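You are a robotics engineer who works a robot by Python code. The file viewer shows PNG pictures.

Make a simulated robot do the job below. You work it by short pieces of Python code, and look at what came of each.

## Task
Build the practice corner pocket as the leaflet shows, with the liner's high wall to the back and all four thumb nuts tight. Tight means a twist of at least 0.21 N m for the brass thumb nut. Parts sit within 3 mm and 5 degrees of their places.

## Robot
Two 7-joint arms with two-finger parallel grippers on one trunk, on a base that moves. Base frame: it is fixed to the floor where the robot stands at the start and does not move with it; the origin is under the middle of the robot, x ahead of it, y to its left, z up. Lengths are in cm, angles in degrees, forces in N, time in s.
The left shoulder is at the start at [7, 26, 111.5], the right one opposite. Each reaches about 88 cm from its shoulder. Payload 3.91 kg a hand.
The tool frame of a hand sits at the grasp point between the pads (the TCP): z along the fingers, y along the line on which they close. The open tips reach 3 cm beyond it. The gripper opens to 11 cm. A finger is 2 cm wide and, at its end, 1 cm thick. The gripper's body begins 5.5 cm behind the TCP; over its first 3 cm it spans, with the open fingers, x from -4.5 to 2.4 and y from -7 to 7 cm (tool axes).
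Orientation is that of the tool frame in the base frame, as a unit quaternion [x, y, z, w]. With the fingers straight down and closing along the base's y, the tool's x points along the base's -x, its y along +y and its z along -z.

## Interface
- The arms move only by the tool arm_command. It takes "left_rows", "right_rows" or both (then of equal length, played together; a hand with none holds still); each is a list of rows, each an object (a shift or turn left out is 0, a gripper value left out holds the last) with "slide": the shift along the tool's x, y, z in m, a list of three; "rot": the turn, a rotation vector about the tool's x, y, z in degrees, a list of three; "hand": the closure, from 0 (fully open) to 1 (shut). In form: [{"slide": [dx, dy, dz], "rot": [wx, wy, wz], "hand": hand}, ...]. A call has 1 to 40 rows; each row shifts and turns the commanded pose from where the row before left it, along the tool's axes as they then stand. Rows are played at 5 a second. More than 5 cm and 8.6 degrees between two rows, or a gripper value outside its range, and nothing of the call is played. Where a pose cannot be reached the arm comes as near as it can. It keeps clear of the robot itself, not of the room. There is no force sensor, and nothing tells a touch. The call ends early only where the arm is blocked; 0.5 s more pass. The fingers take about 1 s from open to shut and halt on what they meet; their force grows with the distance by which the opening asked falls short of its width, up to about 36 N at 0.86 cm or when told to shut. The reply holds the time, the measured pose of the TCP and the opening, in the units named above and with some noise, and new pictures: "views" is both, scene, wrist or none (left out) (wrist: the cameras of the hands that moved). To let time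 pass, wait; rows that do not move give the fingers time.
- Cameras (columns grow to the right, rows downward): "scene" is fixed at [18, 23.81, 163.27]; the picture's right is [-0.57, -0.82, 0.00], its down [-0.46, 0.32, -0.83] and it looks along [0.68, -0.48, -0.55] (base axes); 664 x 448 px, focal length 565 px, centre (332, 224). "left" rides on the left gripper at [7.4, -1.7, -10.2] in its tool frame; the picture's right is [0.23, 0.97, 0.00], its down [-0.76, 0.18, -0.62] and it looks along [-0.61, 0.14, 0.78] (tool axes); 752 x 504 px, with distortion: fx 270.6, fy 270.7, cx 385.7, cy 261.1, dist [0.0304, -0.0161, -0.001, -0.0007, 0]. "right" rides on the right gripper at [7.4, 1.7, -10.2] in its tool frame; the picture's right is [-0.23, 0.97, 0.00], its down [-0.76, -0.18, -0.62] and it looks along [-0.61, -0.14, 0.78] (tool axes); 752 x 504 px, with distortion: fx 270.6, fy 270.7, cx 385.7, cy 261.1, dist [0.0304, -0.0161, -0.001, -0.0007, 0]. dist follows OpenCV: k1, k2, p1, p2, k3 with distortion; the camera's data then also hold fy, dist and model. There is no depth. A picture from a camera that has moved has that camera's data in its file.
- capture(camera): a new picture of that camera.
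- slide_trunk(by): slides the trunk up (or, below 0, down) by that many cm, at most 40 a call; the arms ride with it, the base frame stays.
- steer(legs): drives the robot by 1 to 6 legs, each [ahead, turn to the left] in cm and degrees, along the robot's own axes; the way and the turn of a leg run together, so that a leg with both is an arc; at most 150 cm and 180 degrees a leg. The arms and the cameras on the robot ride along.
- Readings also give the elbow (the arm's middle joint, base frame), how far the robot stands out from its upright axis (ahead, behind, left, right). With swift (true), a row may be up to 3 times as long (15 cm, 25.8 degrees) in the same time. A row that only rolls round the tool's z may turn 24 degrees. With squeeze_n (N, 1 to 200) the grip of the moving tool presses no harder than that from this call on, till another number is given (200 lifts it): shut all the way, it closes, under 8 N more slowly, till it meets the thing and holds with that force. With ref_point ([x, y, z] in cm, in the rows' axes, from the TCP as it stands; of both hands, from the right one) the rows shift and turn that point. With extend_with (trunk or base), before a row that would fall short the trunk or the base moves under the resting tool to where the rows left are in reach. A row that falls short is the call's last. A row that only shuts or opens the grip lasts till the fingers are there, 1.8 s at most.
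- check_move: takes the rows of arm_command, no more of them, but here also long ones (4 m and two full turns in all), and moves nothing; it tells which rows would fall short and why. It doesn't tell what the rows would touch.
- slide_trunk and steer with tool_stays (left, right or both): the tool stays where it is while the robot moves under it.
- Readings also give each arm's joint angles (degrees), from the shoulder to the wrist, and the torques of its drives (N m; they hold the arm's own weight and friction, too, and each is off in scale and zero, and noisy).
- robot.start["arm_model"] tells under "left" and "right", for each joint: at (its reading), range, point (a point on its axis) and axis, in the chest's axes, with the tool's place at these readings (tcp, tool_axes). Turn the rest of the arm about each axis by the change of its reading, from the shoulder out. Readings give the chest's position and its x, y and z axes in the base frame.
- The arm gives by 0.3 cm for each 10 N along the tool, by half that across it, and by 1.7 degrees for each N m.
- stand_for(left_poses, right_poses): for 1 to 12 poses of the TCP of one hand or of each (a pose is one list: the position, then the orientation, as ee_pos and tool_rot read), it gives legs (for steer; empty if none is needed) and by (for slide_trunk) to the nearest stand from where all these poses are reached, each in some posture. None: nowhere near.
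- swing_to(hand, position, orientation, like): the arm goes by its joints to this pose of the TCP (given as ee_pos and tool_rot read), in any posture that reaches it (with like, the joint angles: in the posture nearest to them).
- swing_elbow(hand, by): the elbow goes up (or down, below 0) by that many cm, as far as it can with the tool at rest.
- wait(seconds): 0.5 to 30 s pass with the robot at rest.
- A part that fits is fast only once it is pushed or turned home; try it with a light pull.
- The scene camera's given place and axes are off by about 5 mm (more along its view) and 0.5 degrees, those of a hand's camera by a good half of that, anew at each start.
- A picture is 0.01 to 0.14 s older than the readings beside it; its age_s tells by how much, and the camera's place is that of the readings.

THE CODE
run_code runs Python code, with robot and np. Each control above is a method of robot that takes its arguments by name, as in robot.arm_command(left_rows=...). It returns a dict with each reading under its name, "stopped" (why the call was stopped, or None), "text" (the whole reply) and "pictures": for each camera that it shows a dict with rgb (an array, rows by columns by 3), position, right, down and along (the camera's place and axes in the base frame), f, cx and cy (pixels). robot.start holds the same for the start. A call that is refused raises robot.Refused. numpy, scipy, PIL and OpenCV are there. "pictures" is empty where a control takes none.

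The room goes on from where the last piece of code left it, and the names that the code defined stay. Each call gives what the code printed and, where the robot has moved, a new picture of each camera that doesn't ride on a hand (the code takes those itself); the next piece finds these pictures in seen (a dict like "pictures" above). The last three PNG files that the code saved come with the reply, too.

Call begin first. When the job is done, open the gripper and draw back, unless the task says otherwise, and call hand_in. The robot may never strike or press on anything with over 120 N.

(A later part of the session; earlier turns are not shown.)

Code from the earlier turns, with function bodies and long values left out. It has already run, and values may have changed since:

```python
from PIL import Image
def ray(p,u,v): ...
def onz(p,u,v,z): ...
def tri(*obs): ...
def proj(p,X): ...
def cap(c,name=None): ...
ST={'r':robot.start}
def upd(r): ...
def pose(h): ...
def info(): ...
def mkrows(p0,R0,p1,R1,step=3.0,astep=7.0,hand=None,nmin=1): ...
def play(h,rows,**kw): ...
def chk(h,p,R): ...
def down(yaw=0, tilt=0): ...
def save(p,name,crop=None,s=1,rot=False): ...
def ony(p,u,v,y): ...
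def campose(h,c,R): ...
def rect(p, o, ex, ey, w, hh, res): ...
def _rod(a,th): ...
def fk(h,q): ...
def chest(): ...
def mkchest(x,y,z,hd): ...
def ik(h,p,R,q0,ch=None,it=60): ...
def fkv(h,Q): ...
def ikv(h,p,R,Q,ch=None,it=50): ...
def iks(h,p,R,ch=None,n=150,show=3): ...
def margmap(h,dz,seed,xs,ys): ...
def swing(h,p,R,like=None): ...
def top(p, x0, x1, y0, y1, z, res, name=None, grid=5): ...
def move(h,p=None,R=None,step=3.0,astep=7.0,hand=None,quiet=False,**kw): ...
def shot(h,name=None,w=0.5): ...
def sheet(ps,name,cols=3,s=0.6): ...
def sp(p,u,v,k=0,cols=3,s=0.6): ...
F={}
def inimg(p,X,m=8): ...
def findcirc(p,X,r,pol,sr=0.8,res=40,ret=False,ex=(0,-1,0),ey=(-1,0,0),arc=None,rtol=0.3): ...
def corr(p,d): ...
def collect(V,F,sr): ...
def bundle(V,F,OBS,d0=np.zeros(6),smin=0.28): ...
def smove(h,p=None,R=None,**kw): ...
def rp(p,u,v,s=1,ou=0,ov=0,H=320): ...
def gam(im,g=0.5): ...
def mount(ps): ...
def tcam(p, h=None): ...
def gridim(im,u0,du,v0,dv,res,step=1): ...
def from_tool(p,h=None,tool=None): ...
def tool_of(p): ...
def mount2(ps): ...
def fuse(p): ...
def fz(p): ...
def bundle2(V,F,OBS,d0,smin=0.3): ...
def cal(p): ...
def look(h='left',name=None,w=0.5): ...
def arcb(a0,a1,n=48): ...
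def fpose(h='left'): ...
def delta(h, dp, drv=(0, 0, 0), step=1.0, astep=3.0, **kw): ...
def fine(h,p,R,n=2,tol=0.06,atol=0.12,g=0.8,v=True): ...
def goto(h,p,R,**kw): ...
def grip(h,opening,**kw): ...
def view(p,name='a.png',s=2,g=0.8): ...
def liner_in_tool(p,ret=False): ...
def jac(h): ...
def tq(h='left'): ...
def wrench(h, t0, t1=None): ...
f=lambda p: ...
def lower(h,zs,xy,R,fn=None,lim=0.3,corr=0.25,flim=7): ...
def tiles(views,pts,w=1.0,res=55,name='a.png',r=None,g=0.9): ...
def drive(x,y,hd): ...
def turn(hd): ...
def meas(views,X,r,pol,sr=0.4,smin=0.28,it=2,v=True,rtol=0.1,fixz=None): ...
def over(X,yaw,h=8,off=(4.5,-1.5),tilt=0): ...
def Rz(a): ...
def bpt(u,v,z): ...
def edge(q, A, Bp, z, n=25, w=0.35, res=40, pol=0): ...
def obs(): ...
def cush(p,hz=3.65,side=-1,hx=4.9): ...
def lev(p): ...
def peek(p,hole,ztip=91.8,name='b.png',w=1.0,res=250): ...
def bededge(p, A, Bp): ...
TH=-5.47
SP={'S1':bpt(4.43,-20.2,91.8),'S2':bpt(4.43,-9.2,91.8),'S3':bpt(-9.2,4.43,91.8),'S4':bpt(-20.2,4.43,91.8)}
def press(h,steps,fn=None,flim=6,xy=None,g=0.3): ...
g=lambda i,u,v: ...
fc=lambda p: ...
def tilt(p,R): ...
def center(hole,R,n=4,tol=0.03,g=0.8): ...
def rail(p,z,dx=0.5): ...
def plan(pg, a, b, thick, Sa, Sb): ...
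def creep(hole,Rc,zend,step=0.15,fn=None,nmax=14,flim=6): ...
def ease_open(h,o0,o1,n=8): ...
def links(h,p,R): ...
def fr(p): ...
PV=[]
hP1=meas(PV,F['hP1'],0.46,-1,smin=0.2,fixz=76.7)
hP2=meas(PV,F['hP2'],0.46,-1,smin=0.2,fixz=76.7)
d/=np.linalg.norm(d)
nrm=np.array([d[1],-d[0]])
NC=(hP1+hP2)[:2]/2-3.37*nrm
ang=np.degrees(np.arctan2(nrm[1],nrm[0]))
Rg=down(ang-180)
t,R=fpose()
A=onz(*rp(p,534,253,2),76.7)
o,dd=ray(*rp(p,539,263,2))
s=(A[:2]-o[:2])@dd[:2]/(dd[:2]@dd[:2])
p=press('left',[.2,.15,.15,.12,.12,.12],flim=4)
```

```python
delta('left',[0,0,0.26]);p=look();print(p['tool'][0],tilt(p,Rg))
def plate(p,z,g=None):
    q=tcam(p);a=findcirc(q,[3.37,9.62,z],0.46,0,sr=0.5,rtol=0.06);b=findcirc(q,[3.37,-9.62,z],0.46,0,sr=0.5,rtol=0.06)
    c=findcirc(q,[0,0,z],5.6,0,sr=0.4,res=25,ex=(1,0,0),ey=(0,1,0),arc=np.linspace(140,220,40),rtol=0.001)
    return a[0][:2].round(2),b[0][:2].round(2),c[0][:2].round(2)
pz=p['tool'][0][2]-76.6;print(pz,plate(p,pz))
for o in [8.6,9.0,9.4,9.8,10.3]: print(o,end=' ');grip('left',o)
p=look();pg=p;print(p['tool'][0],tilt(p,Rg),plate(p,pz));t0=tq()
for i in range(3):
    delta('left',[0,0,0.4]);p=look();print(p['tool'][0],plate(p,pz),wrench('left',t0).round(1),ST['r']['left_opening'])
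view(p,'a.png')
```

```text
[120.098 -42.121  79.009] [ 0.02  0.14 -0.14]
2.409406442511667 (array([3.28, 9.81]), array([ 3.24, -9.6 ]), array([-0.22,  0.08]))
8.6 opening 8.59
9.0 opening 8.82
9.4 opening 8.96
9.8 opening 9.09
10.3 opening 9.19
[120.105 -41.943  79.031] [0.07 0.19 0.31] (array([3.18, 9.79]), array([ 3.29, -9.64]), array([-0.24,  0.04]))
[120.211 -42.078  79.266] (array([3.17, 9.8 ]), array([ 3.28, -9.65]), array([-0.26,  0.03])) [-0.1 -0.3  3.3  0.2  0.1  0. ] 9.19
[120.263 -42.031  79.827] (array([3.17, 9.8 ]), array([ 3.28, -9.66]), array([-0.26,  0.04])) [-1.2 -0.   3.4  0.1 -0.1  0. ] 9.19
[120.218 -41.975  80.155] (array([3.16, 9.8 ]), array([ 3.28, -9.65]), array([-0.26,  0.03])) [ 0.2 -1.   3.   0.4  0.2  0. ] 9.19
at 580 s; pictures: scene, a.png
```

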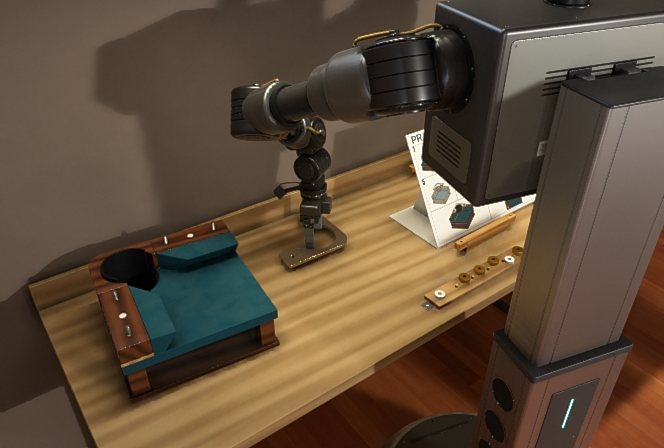

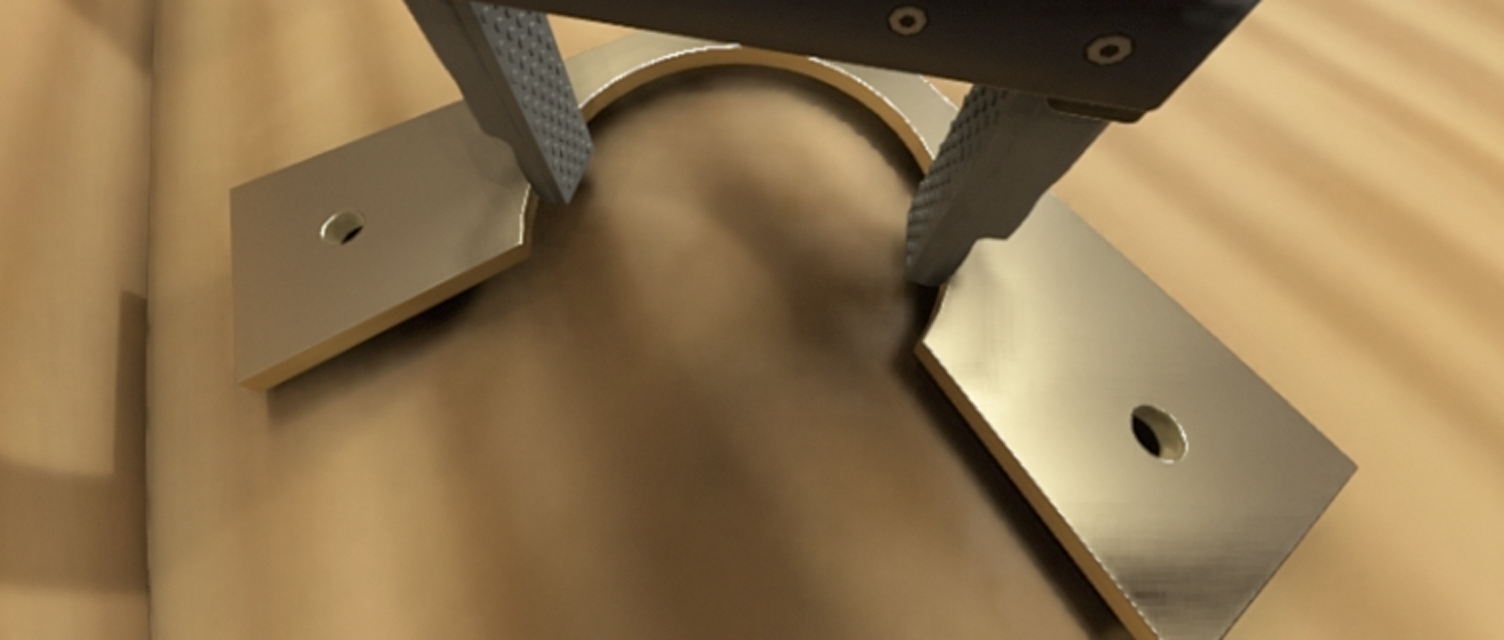

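```python
q=tcam(pg);pz=2.3
ha=findcirc(q,[3.2,9.7,pz],0.46,0,sr=0.3,rtol=0.06)[0];hb=findcirc(q,[3.3,-9.6,pz],0.46,0,sr=0.3,rtol=0.06)[0];print(ha,hb,np.linalg.norm(ha-hb))
t,R=pg['tool'];a=t+R.apply(ha);b=t+R.apply(hb);print(a,b)
tgt,Rc,holeA=plan(pg,a,b,0.6,SP['S3'],SP['S2']);holeB=R.inv().apply(b-[0,0,.6]-t);print(tgt,Rc.as_euler('xyz',True),holeA,holeB)
smove('left',[118,-42,88],Rg,step=1.5);print(plate(look(),pz))
smove('left',[116,-36,98],Rg,step=1.5)
smove('left',[114,-14,98],down(-80),step=1.5,astep=4);print(plate(look(),pz))
smove('left',[116,0,98],down(0),step=1.5,astep=4)
smove('left',tgt+[0,0,3],Rc,step=1.5,astep=4);fine('left',tgt+[0,0,3],Rc);print(ST['r']['left_joint angles'])
p=look();print(plate(p,pz));view(p,'a.png')
```

```text
[3.218 9.692 2.3  ] [ 3.322 -9.569  2.3  ] 19.26183544797445
[129.203 -46.565  76.696] [115.726 -32.803  76.757]
[118.651   5.104  94.705] [-179.817    0.084 -140.161] [3.219 9.694 2.9  ] [ 3.323 -9.568  2.9  ]
(array([3.23, 9.68]), array([ 3.31, -9.59]), array([-0.14,  0.03]))
(array([3.23, 9.68]), array([ 3.34, -9.58]), array([-0.11, -0.  ]))
at [118.559   4.939  97.72 ] err [-0.092 -0.165  0.015] ang [-0.17  -0.35  -0.383]
[84.1, 80.0, -106.2, 71.6, -68.2, 5.9, 136.4]
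(array([3.25, 9.68]), array([ 3.36, -9.54]), array([-0.1 ,  0.04]))
at 608 s; pictures: scene, a.png
```

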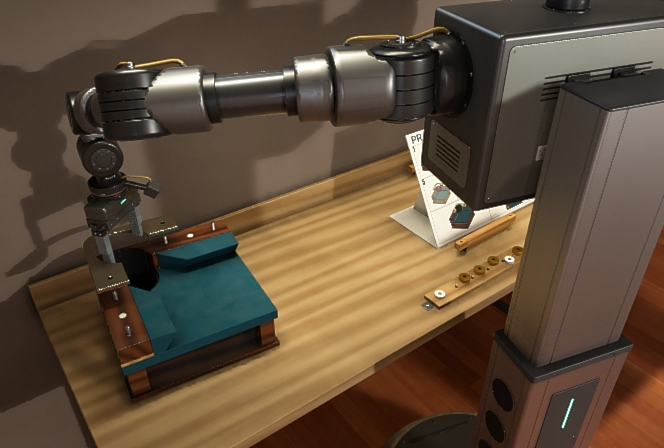

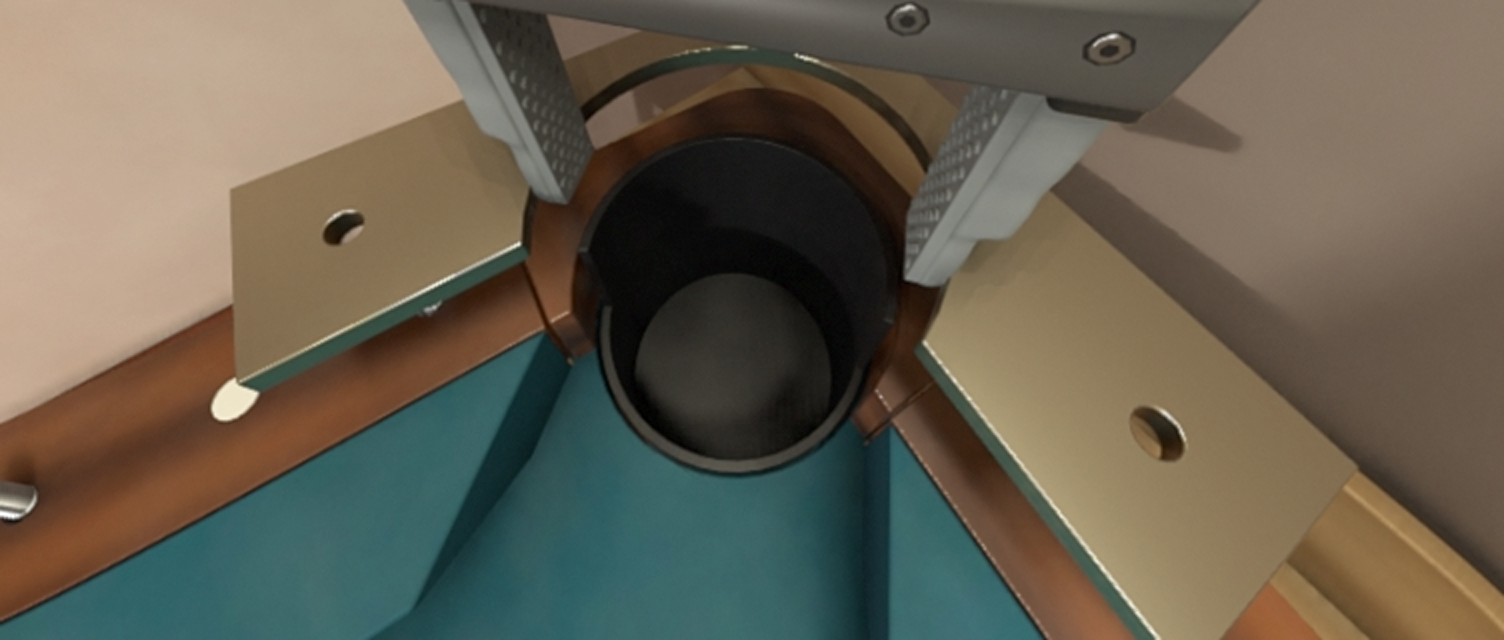

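```python
def peek2(p,name='b.png'):
    ims=[];o=[]
    for h_ in (holeA,holeB):
        o.append(peek(p,h_,name='t.png')[0][:2].round(2));ims.append(np.array(Image.open('t.png')))
    return np.hstack(ims),o
t,R=fpose();delta('left',tgt+[0,0,1]-t,np.degrees((Rc*R.inv()).as_rotvec())*0.7,step=0.7)
t,R=fpose();delta('left',(tgt+[0,0,0.25]-t)*[.7,.7,1],np.degrees((Rc*R.inv()).as_rotvec())*0.5,step=0.5)
p=look();print(p['tool'][0]-tgt,tilt(p,Rc));im,o=peek2(p);print(o);Image.fromarray(im).save('b.png')
import os;os.remove('t.png')
```

```text
[-0.094  0.011  0.219] [-0.16  0.08 -0.01]
[array([-0.11,  0.15]), array([-0.11, -0.22])]
at 615 s; pictures: scene, b.png
```

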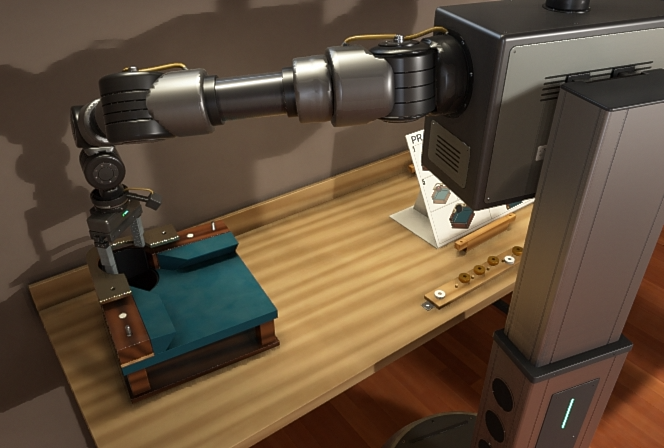

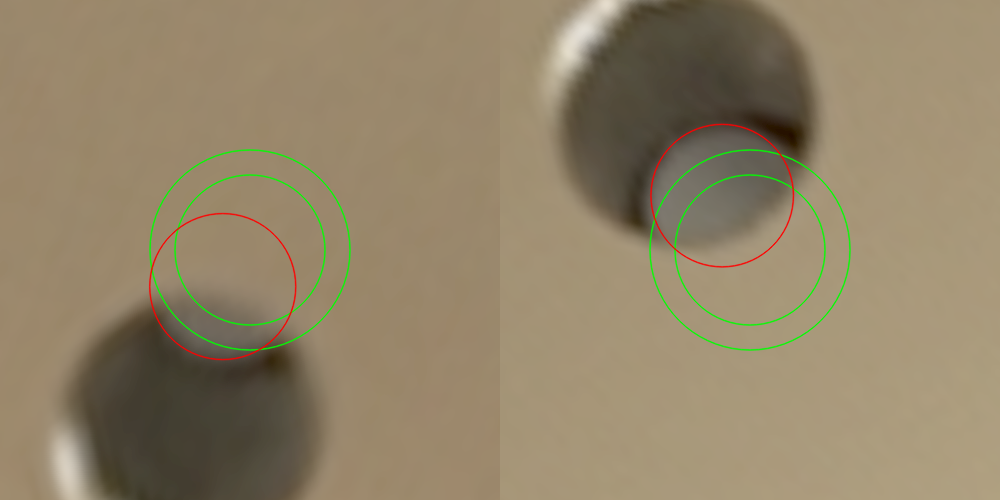

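```python
delta('left',lev(p)[2]@[-0.04,-0.06,0]);p=look();t0=tq();print(p['tool'][0]-tgt,tilt(p,Rc))
ims=[]
for i in range(6):
    delta('left',[0,0,-0.15]);p=look(w=0);w=wrench('left',t0);im,o=peek2(p);ims.append(im)
    print(p['tool'][0]-tgt,tilt(p,Rc),'W',w.round(1),o,plate(p,pz)[2])
    if w[2]<-5 or p['tool'][0][2]<94.12: break
os.remove('t.png');sheet(ims,'b.png',2,0.6)
```

```text
[0.033 0.01  0.247] [-0.14  0.07 -0.01]
[-0.    -0.073  0.085] [-0.15  0.01 -0.03] W [-0.3 -1.  -0.9  0.2 -0.1  0. ] [array([-0.1 ,  0.29]), array([-0.11, -0.13])] [-0.08  0.04]
[ 0.056 -0.024 -0.079] [-0.19  0.    0.05] W [-0.3 -2.7 -0.5  0.3 -0.1  0. ] [array([-0.08,  0.25]), array([-0.1, -0.1])] [-0.08  0.04]
[ 0.134 -0.059 -0.308] [-0.24  0.14 -0.08] W [ 2.2  1.2 -1.4 -0.3  0.6 -0. ] [array([-0.03,  0.24]), array([-0.05, -0.  ])] [-0.08  0.04]
[ 0.133 -0.006 -0.353] [-0.23  0.08 -0.11] W [ 1.2  0.6 -0.9 -0.2  0.3 -0. ] [array([-0.23,  0.11]), array([-0.05, -0.1 ])] [-0.08  0.04]
[ 0.064 -0.038 -0.557] [-0.21  0.01  0.07] W [-3.8 -2.4  0.2  0.2 -1.  -0. ] [array([ 0.01, -0.22]), array([-0.09, -0.05])] [-0.08  0.04]
[ 0.038 -0.066 -0.728] [-0.    0.06  0.01] W [ 1.3  0.8 -2.6 -0.4  0.2 -0.1] [array([-0.12, -0.26]), array([-0.06, -0.02])] [-0.07  0.04]
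at 630 s; pictures: scene, b.png
```

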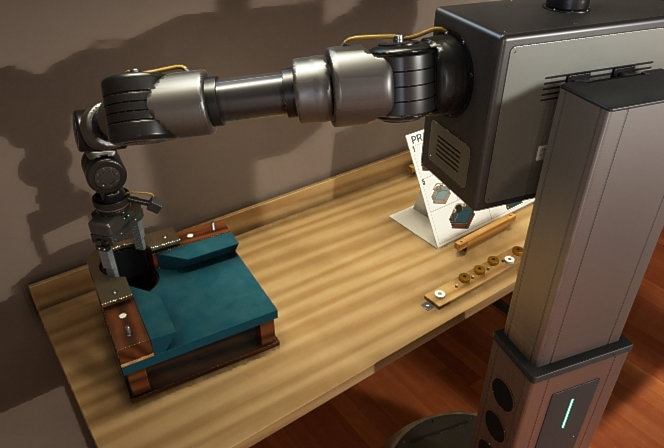

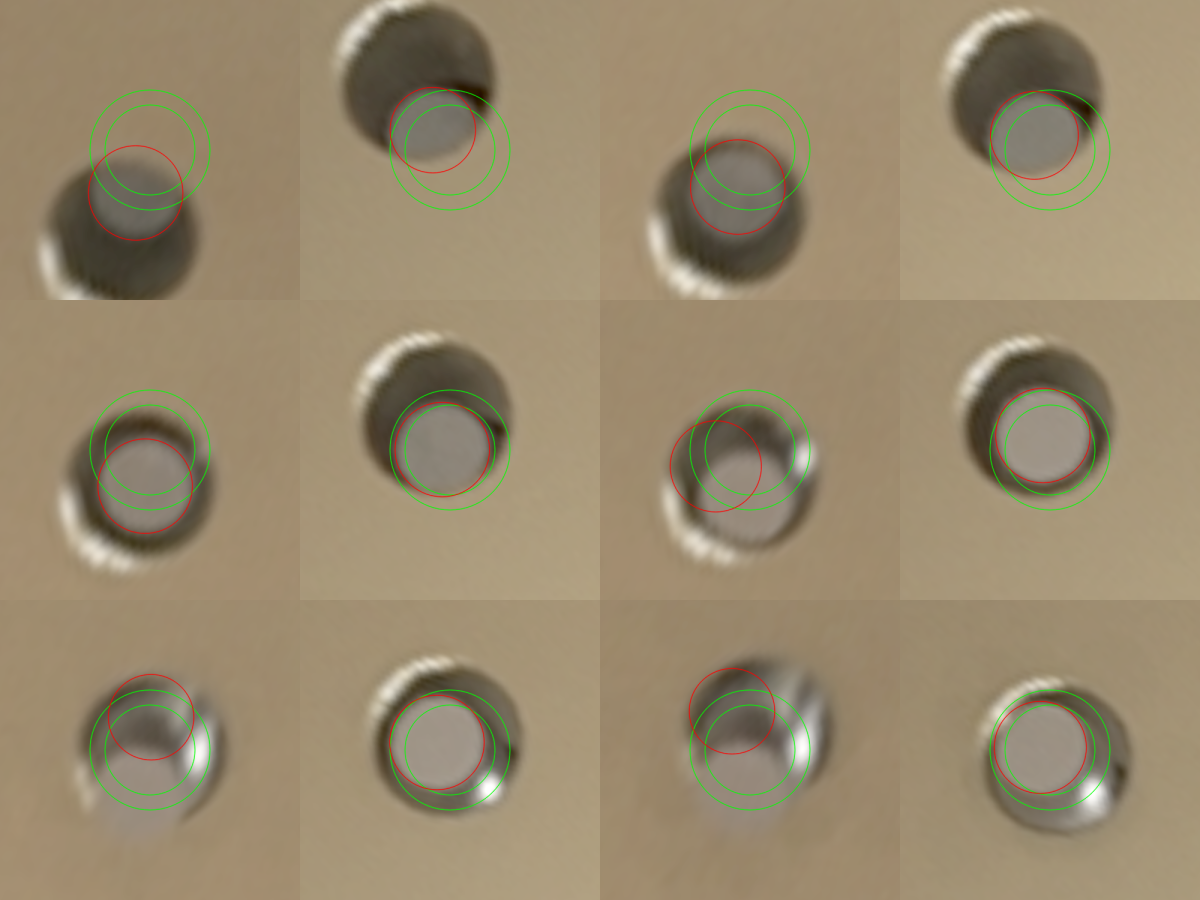

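```python
ease_open('left',9.7,8.5,n=13);grip('left',8.0)
p=look();view(p,'a.png')
delta('left',[0,0,6],step=2);vs=[look()]
for p_,yaw,tl in [([114,2,99],-40,-5),([112,1,99],-140,-5),([110,0,98],-200,0)]:
    smove('left',p_,down(yaw,tl));vs.append(look())
sheet([b['rgb'][:320][::-1,::-1] for b in vs],'b.png',2,1.0)
```

```text
opening 7.99
at 668 s; pictures: scene, a.png, b.png
```

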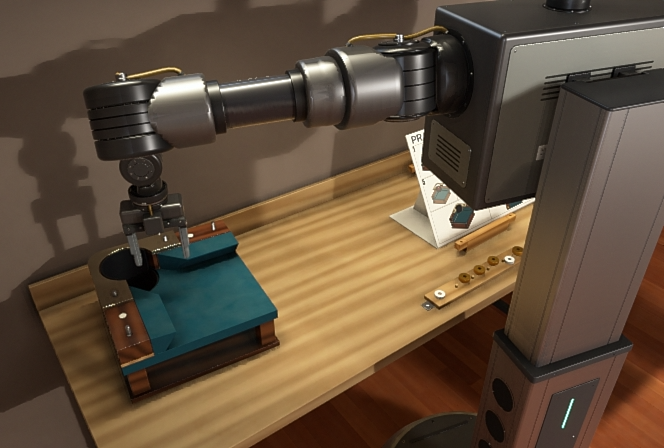

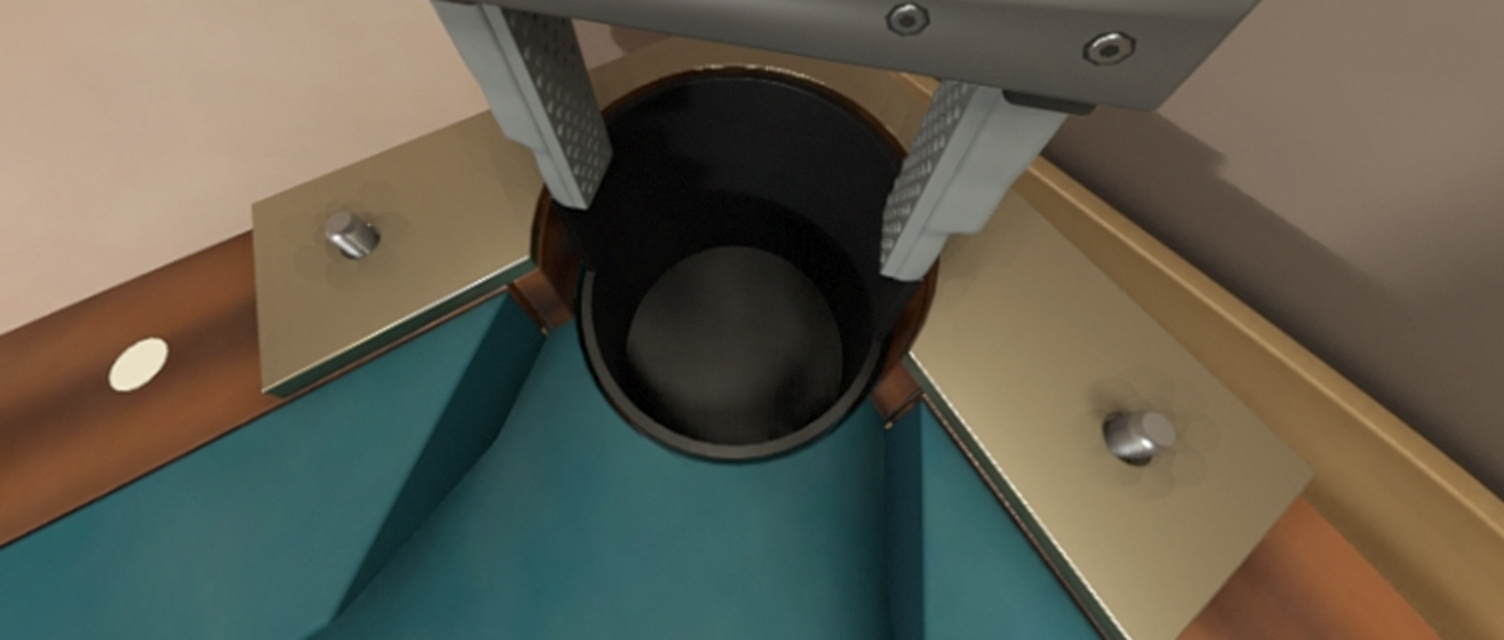

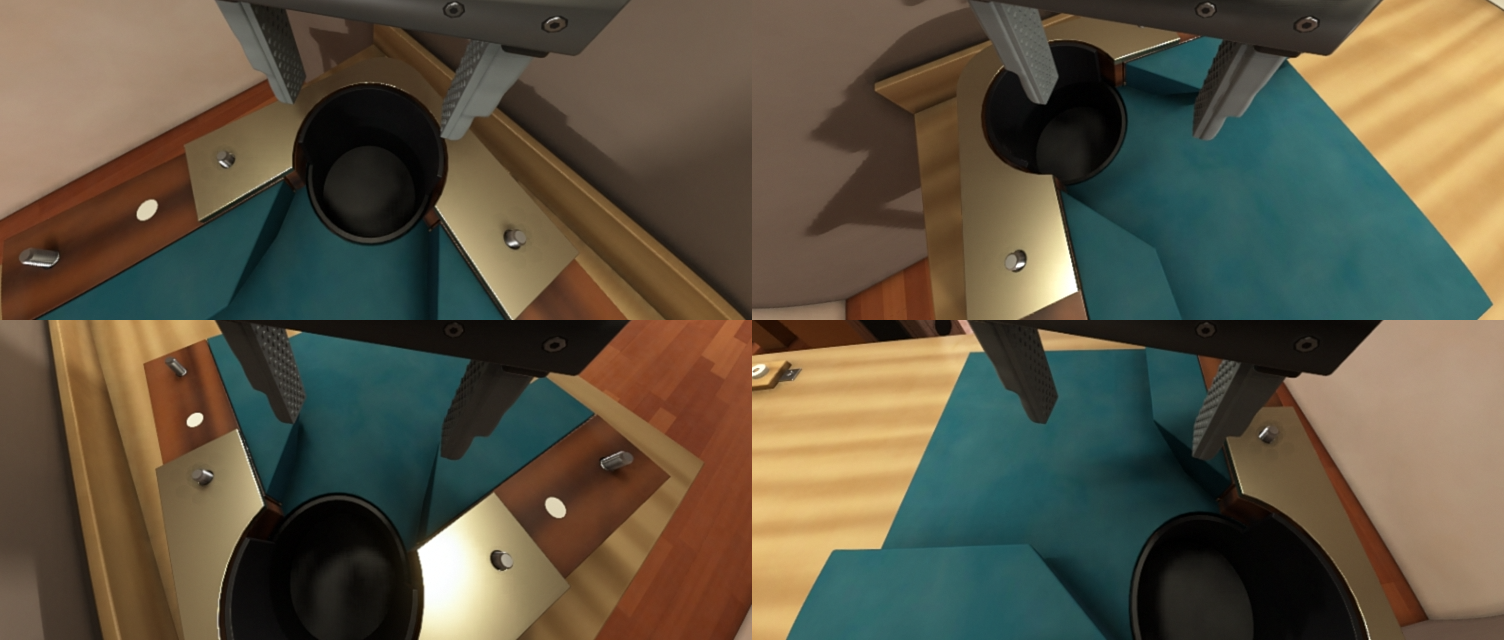

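```python
grip('left',11)
smove('left',[107,-6,102],down(-60));smove('left',[107,-6,102],down(20))
R=down(39.5,45);smove('left',[108,-4,99],R);smove('left',[108,-4,94],R,step=2);p=look(name='side1');print(p['position'],p['q'])
view(p,'a.png')
# elevations of the two inner faces
e1=rect(p,bpt(1.63,0,93),Rz(TH).apply([0,-1,0]),[0,0,-1],20,5,70);e2=rect(p,bpt(-20,1.63,93),Rz(TH).apply([1,0,0]),[0,0,-1],20,5,70)
Image.fromarray(np.vstack([gridim(gam(e1,.7),0,1,93,-1,70),gridim(gam(e2,.7),-20,1,93,-1,70)])).save('b.png')
```

```text
opening 10.98
[ 99.356 -13.24   96.196] [52.1, 89.6, -116.4, 126.0, 11.6, -70.6, 125.8]
at 680 s; pictures: scene, a.png, b.png
```

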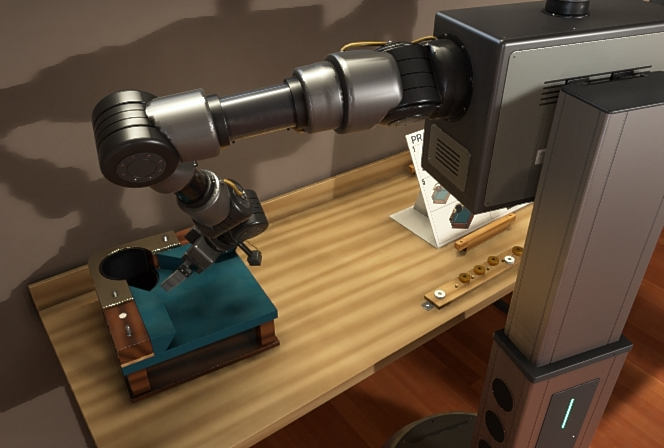

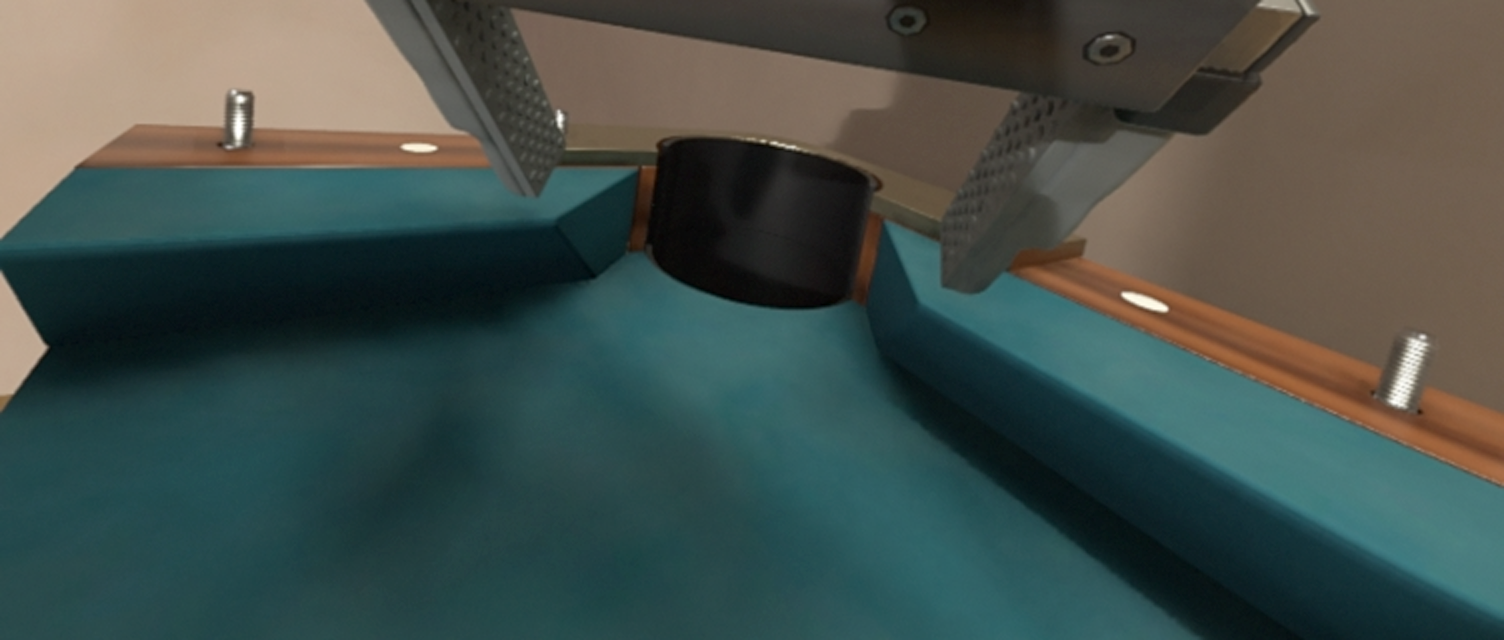

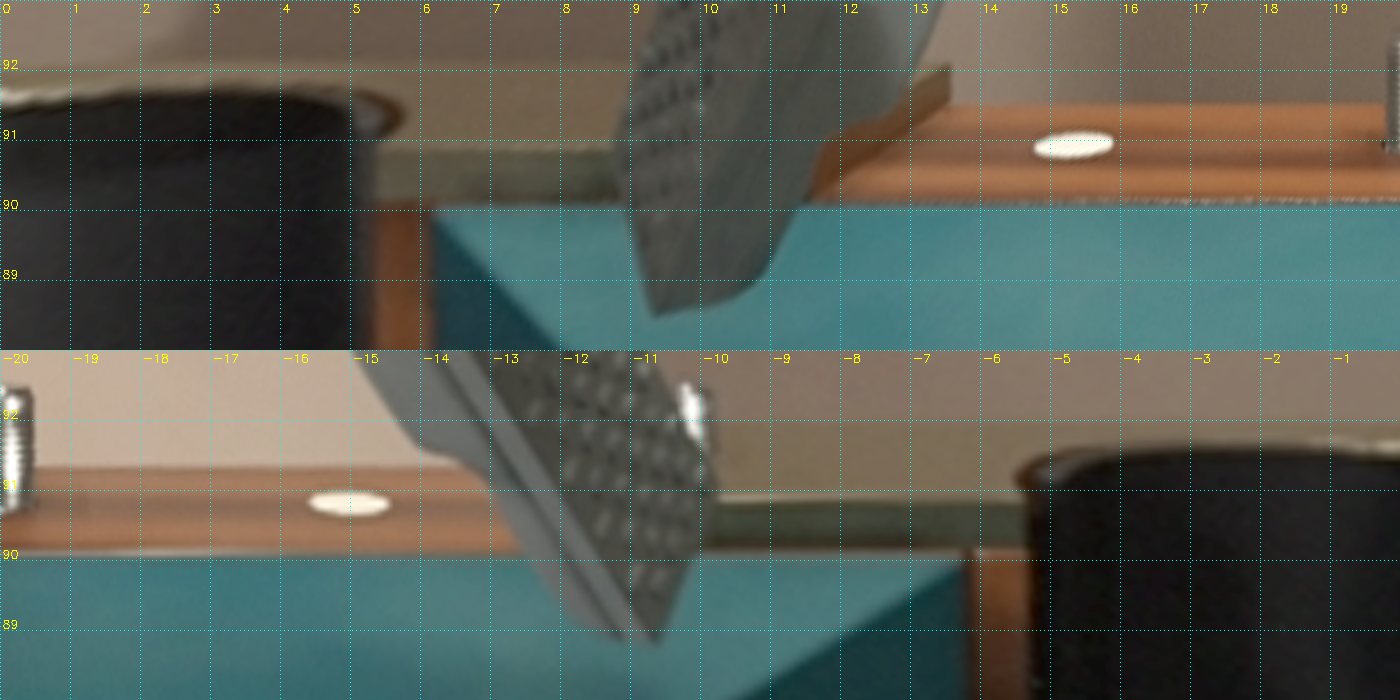

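```python
smove('left',[108,-4,101],down(39.5,45),step=2);smove('left',[108,-8,104],down(20));smove('left',[110,-25,106],down(-110))
upd(robot.steer(legs=[[-9.3,0]]));turn(-40)
upd(robot.slide_trunk(by=4));info()
NV=[]
for p_,yaw,tl in [([92,-58,100],-150,0),([88,-62,90],-170,0),([86,-72,90],-180,0),([85,-70,90],-100,0),([85,-70,90],-270,0)]:
    try: smove('left',p_,down(yaw,tl)) if abs(yaw+270)>1 else (smove('left',p_,down(-185)),smove('left',p_,down(yaw)))
    except RuntimeError as e: print(e);continue
    NV.append(look());print(NV[-1]['q'],ST['r']['left_elbow'])
sheet([b['rgb'][:320][::-1,::-1] for b in NV],'a.png',2,1.0)
```

```text
left [109.22 -46.11 106.14] [0.929, 0.37, 0.001, -0.001] open 10.98 q [-49.3, 131.3, 20.6, 133.6, -46.6, -3.5, 61.5] elb [113.22, -29.58, 148.95]
right [ 64.88 -98.66 113.83] [0.664, 0.748, 0.003, 0.003] open 11.01 q [125.4, 45.5, -124.8, 140.9, -66.3, 8.8, -137.7] elb [46.37, -110.75, 149.04]
t 693.5 base [56.05, -51.73, -40.4] chest [56.13, -51.84, 134.28] out [43.6, 28.4, 61.8, 59.2] stopped None
left [109.27 -46.17 109.91] [0.929, 0.37, 0.001, -0.001] open 10.98 q [-49.3, 131.3, 20.6, 133.6, -46.7, -3.5, 61.5] elb [112.82, -29.79, 152.77]
right [ 64.86 -98.6  117.75] [0.664, 0.748, 0.002, 0.003] open 11.01 q [125.4, 45.5, -124.8, 141.0, -66.2, 8.7, -137.6] elb [46.1, -110.89, 153.08]
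t 694.7 base [56.05, -51.73, -40.3] chest [56.2, -51.79, 138.19] out [43.6, 28.4, 61.9, 59.1] stopped None
left hand would fall short: row 3, 4, 5 (row 3: joint 1, 2 at its end (1 is at the shoulder); short by 2.8 cm and 2.0 degrees; another posture of the arm reaches the last pose; with extend_with the robot looks for a place from which the rows are in reach)
left hand would fall short: row 3, 4, 5, 6, 7 (row 3: joint 1, 2 at its end (1 is at the shoulder); short by 3.8 cm and 4.0 degrees; another posture of the arm reaches the last pose; with extend_with the robot looks for a place from which the rows are in reach)
left hand would fall short: row 3, 4, 5, 6, 7, 8, 9 (row 3: joint 1, 2 at its end (1 is at the shoulder); short by 2.7 cm and 3.0 degrees; another posture of the arm reaches the last pose; with extend_with the robot looks for a place from which the rows are in reach)
left hand would fall short: row 3, 4, 5, 6, 7, 8 (row 3: joint 1, 2 at its end (1 is at the shoulder); short by 4.1 cm and 4.0 degrees; another posture of the arm reaches the last pose; with extend_with the robot looks for a place from which the rows are in reach)
left hand would fall short: row 3, 4, 5, 6, 7, 8 (row 3: joint 1, 2 at its end (1 is at the shoulder); short by 4.1 cm and 5.0 degrees; another posture of the arm reaches the last pose; with extend_with the robot looks for a place from which the rows are in reach)
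Traceback (most recent call last):
  File "code95", line 10, in <module>
    sheet([b['rgb'][:320][::-1,::-1] for b in NV],'a.png',2,1.0)
    ~~~~~^^^^^^^^^^^^^^^^^^^^^^^^^^^^^^^^^^^^^^^^^^^^^^^^^^^^^^^
  File "code21", line 22, in sheet
    Image.fromarray(np.vstack([np.hstack(ims[i:i+cols]) for i in range(0,len(ims),cols)])).save(name)
                    ~~~~~~~~~^^^^^^^^^^^^^^^^^^^^^^^^^^^^^^^^^^^^^^^^^^^^^^^^^^^^^^^^^^^^
ValueError: need at least one array to concatenate
at 695 s; pictures: scene
```

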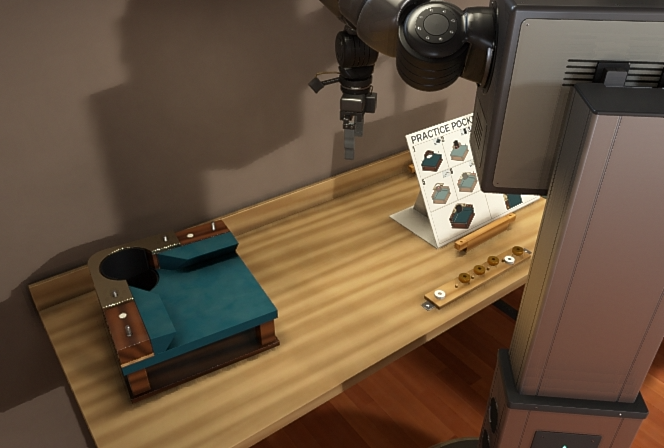

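```python
turn(0);upd(robot.slide_trunk(by=4));t,R=pose('left')
o=iks('left',[96,-20,116],down(-110));q=[x for x in o if x[0][0]>50 and x[0][2]<-60][0][0]
swing('left',[96,-20,116],down(-110),q);info()
upd(robot.slide_trunk(by=-4));turn(-40)
```

```text
left [ 92.13 -12.29 110.07] [0.738, 0.675, 0.0, 0.0] open 10.98 q [-49.2, 131.3, 20.6, 133.6, -46.7, -3.3, 61.5] elb [83.78, 2.51, 152.83]
right [ 93.66 -80.92 117.93] [0.357, 0.934, 0.002, 0.001] open 11.01 q [125.4, 45.6, -124.7, 140.9, -66.4, 8.9, -137.7] elb [88.05, -102.46, 153.36]
t 697.5 base [56.11, -52.34, 0.7] chest [56.31, -51.67, 138.23] out [43.6, 28.4, 62.0, 59.0] stopped None
    [ 114.   46. -125.  132.  -67.    1.   60.] marg 12 elbow [ 89.   0. 152.]
    [-57. 140.  39. 132. -53.   1.  60.] marg 7 elbow [ 89.  -2. 157.]
    [120. -23. 135. 132.  49.   1.  61.] marg 0 elbow [ 95. -38. 158.]
left [ 95.96 -20.01 115.92] [0.82, 0.572, 0.001, 0.002] open 10.98 q [113.1, 46.7, -124.2, 131.6, -66.9, 0.8, 59.3] elb [88.46, 0.57, 151.65]
right [ 93.9  -81.11 121.86] [0.357, 0.934, 0.002, 0.001] open 11.01 q [125.0, 45.5, -124.7, 140.9, -66.3, 8.5, -137.6] elb [88.34, -102.4, 157.04]
t 704.6 base [56.11, -52.34, 0.7] chest [56.34, -51.76, 142.47] out [47.2, 28.4, 59.7, 59.1] stopped None
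left [107.09 -53.49 112.14] [0.967, 0.254, 0.0, 0.002] open 10.98 q [113.4, 46.7, -124.3, 131.6, -66.9, 1.0, 59.3] elb [114.6, -33.09, 147.69]
right [ 65.56 -98.43 117.93] [0.657, 0.754, 0.003, 0.002] open 11.01 q [125.3, 45.6, -124.8, 140.9, -66.3, 8.7, -137.7] elb [47.29, -111.19, 153.4]
t 708.5 base [56.31, -51.76, -39.7] chest [56.24, -51.81, 138.33] out [47.2, 28.4, 59.6, 59.2] stopped None
at 709 s; pictures: scene
```

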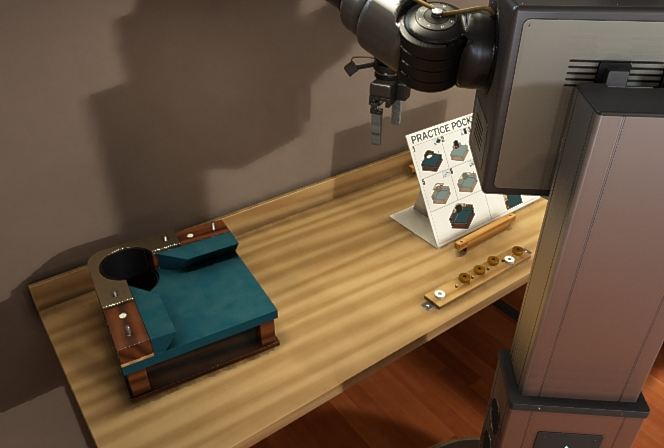

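```python
smove('left',[102,-56,100],down(-160))
NV=[]
for p_,yaw,tl in [([90,-60,92],-170,0),([86,-64,88],-180,0),([86,-76,89],-180,0),([85,-76,89],-110,0),([85,-64,89],-110,0),([85,-64,89],-200,0),([85,-68,90],-280,0)]:
    try: smove('left',p_,down(yaw,tl))
    except RuntimeError as e: print(e);continue
    NV.append(look());print(NV[-1]['q'],ST['r']['left_elbow'])
sheet([b['rgb'][:320][::-1,::-1] for b in NV],'a.png',2,1.0)
```

```text
[77.3, 15.2, -126.2, 122.8, -61.6, -31.2, 63.4] [110.72, -53.39, 128.73]
[71.5, 6.3, -125.8, 112.4, -60.6, -31.0, 53.4] [106.47, -57.42, 124.88]
[74.6, -4.1, -120.3, 91.5, -61.0, -16.1, 45.2] [102.44, -63.45, 127.14]
[67.3, -2.5, -109.5, 89.9, -71.8, -22.8, 112.1] [101.77, -61.67, 123.32]
[67.0, 7.7, -117.5, 113.4, -70.8, -33.1, 125.6] [105.9, -56.22, 122.84]
[72.2, 4.7, -125.7, 113.6, -61.7, -30.5, 36.4] [105.91, -58.31, 125.58]
[76.8, -0.7, -127.1, 109.0, -58.4, -23.7, -42.7] [104.25, -61.56, 128.4]
at 727 s; pictures: scene, a.png
```

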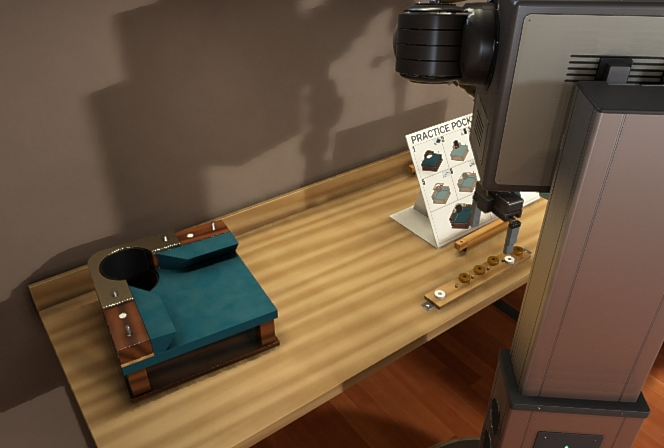

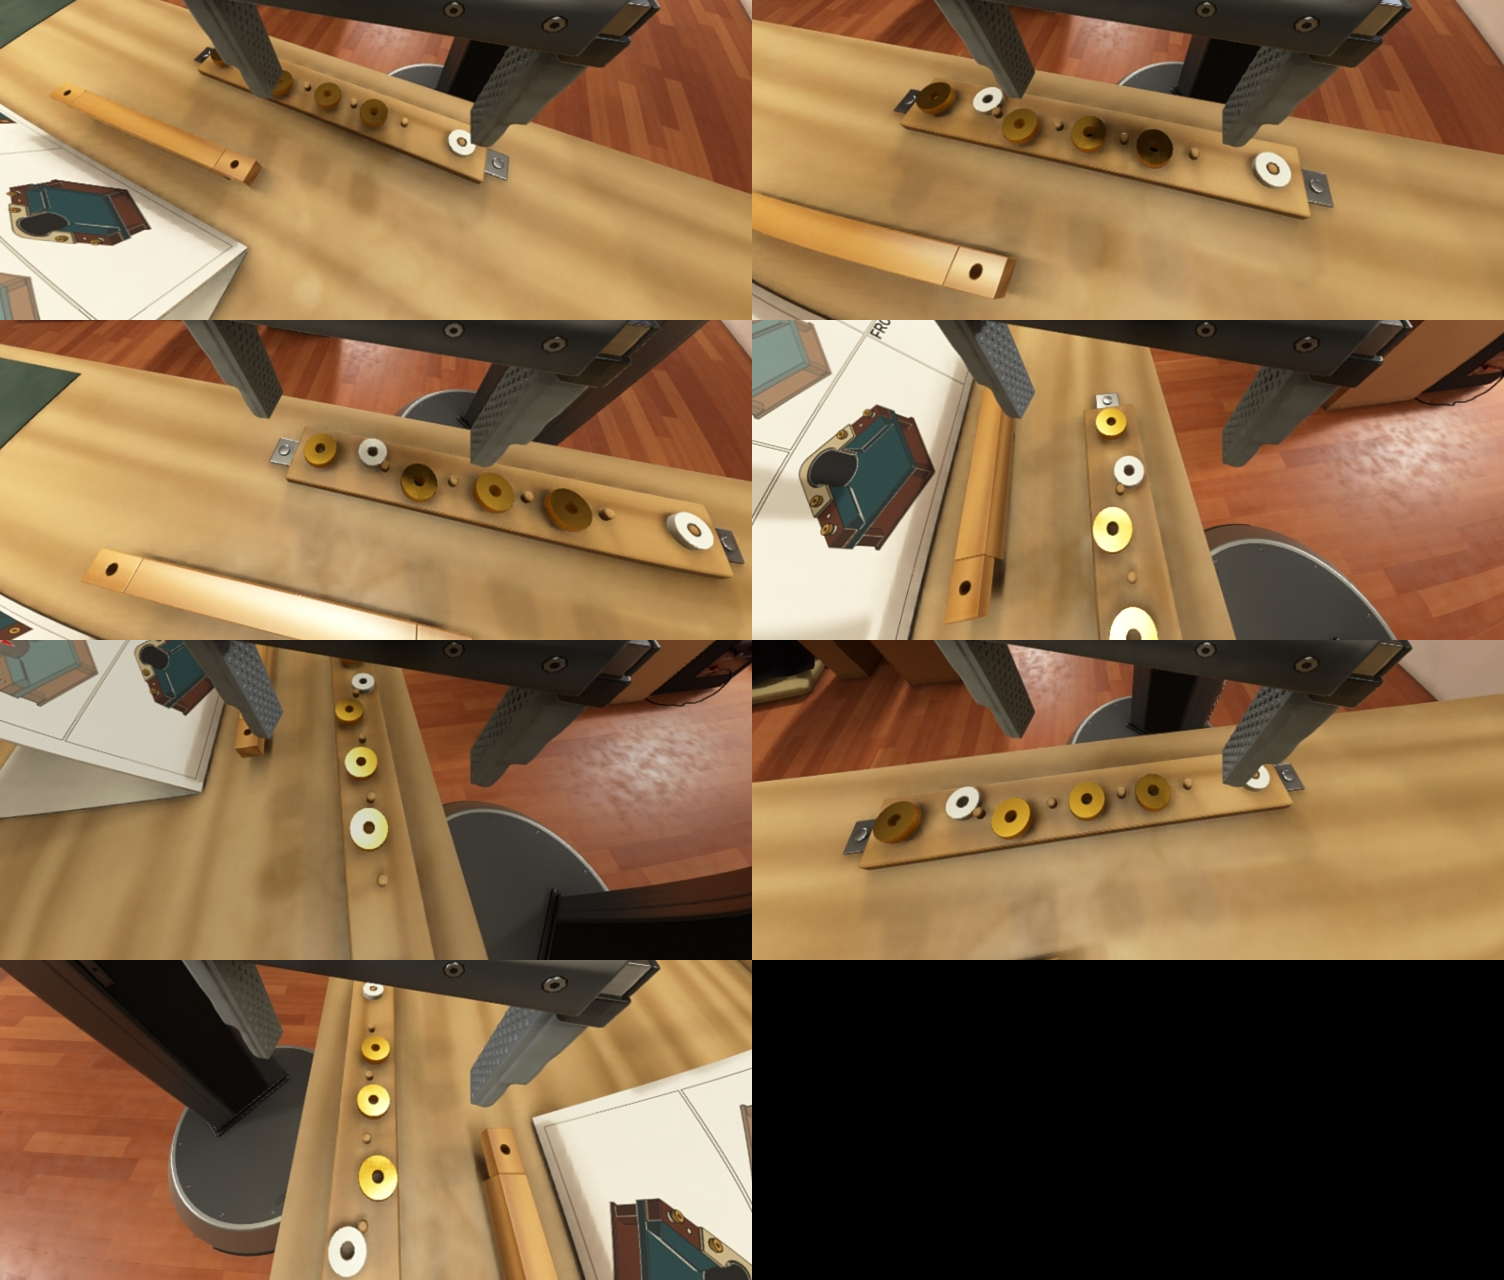

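```python
g=lambda i,u,v:rp(NV[i],u,v,1,752*(i%2),320*(i//2))
N0={'W1':tri(g(0,461,142),g(1,1272,169),g(2,693,530),g(6,373,989)),
'N1':tri(g(0,374,111),g(1,1154,148),g(2,571,508),g(4,369,827),g(5,1153,790),g(6,375,1047)),
'N2':tri(g(0,327,93),g(1,1088,132),g(2,495,491),g(4,361,761),g(5,1086,798),g(6,373,1099)),
'N3':tri(g(1,1019,123),g(2,419,481),g(3,1112,528),g(4,349,709),g(5,1010,816),g(6,378,1176)),
'W2':tri(g(1,987,98),g(2,372,451),g(3,1128,470),g(4,363,681),g(5,962,801),g(6,347,1250)),
'N4':tri(g(1,935,95),g(2,319,447),g(3,1111,421),g(5,895,820))}
for k,v in N0.items(): print(k,v)
print('pegs',[tri(*o)[0] for o in [(g(1,1194,152),g(4,382,879),g(5,1187,783)),(g(1,1123,136),g(4,371,796),g(5,1121,790)),(g(1,1058,125),g(4,362,738),g(5,1051,802)),(g(3,1120,488),g(5,978,812),g(6,362,1225))]])
print('rack corners',tri(g(1,1309,215),g(2,731,574),g(5,1291,803))[0],tri(g(1,900,123),g(2,287,478),g(5,860,865))[0])
NP={k:v[0] for k,v in N0.items()}
tiles(NV,NP,w=2.0,res=50,r=0.4,name='a.png')
```

```text
W1 (array([ 84.563, -52.89 ,  77.819]), array([0.021, 0.022, 0.032, 0.025]))
N1 (array([ 85.237, -61.422,  78.555]), array([0.039, 0.114, 0.028, 0.094, 0.065, 0.042]))
N2 (array([ 85.292, -66.56 ,  78.618]), array([0.026, 0.057, 0.028, 0.041, 0.061, 0.026]))
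N3 (array([ 85.897, -72.047,  78.63 ]), array([0.042, 0.046, 0.032, 0.029, 0.028, 0.004]))
W2 (array([ 84.155, -76.072,  78.013]), array([0.018, 0.044, 0.074, 0.023, 0.044, 0.017]))
N4 (array([ 85.043, -80.431,  78.295]), array([0.088, 0.079, 0.087, 0.017]))
pegs [array([ 84.725, -58.432,  77.972]), array([ 84.787, -63.837,  78.112]), array([ 84.932, -69.326,  77.674]), array([ 85.004, -74.786,  77.808])]
rack corners [ 86.762 -50.301  76.845] [ 87.598 -82.462  77.198]
at 727 s; pictures: a.png
```

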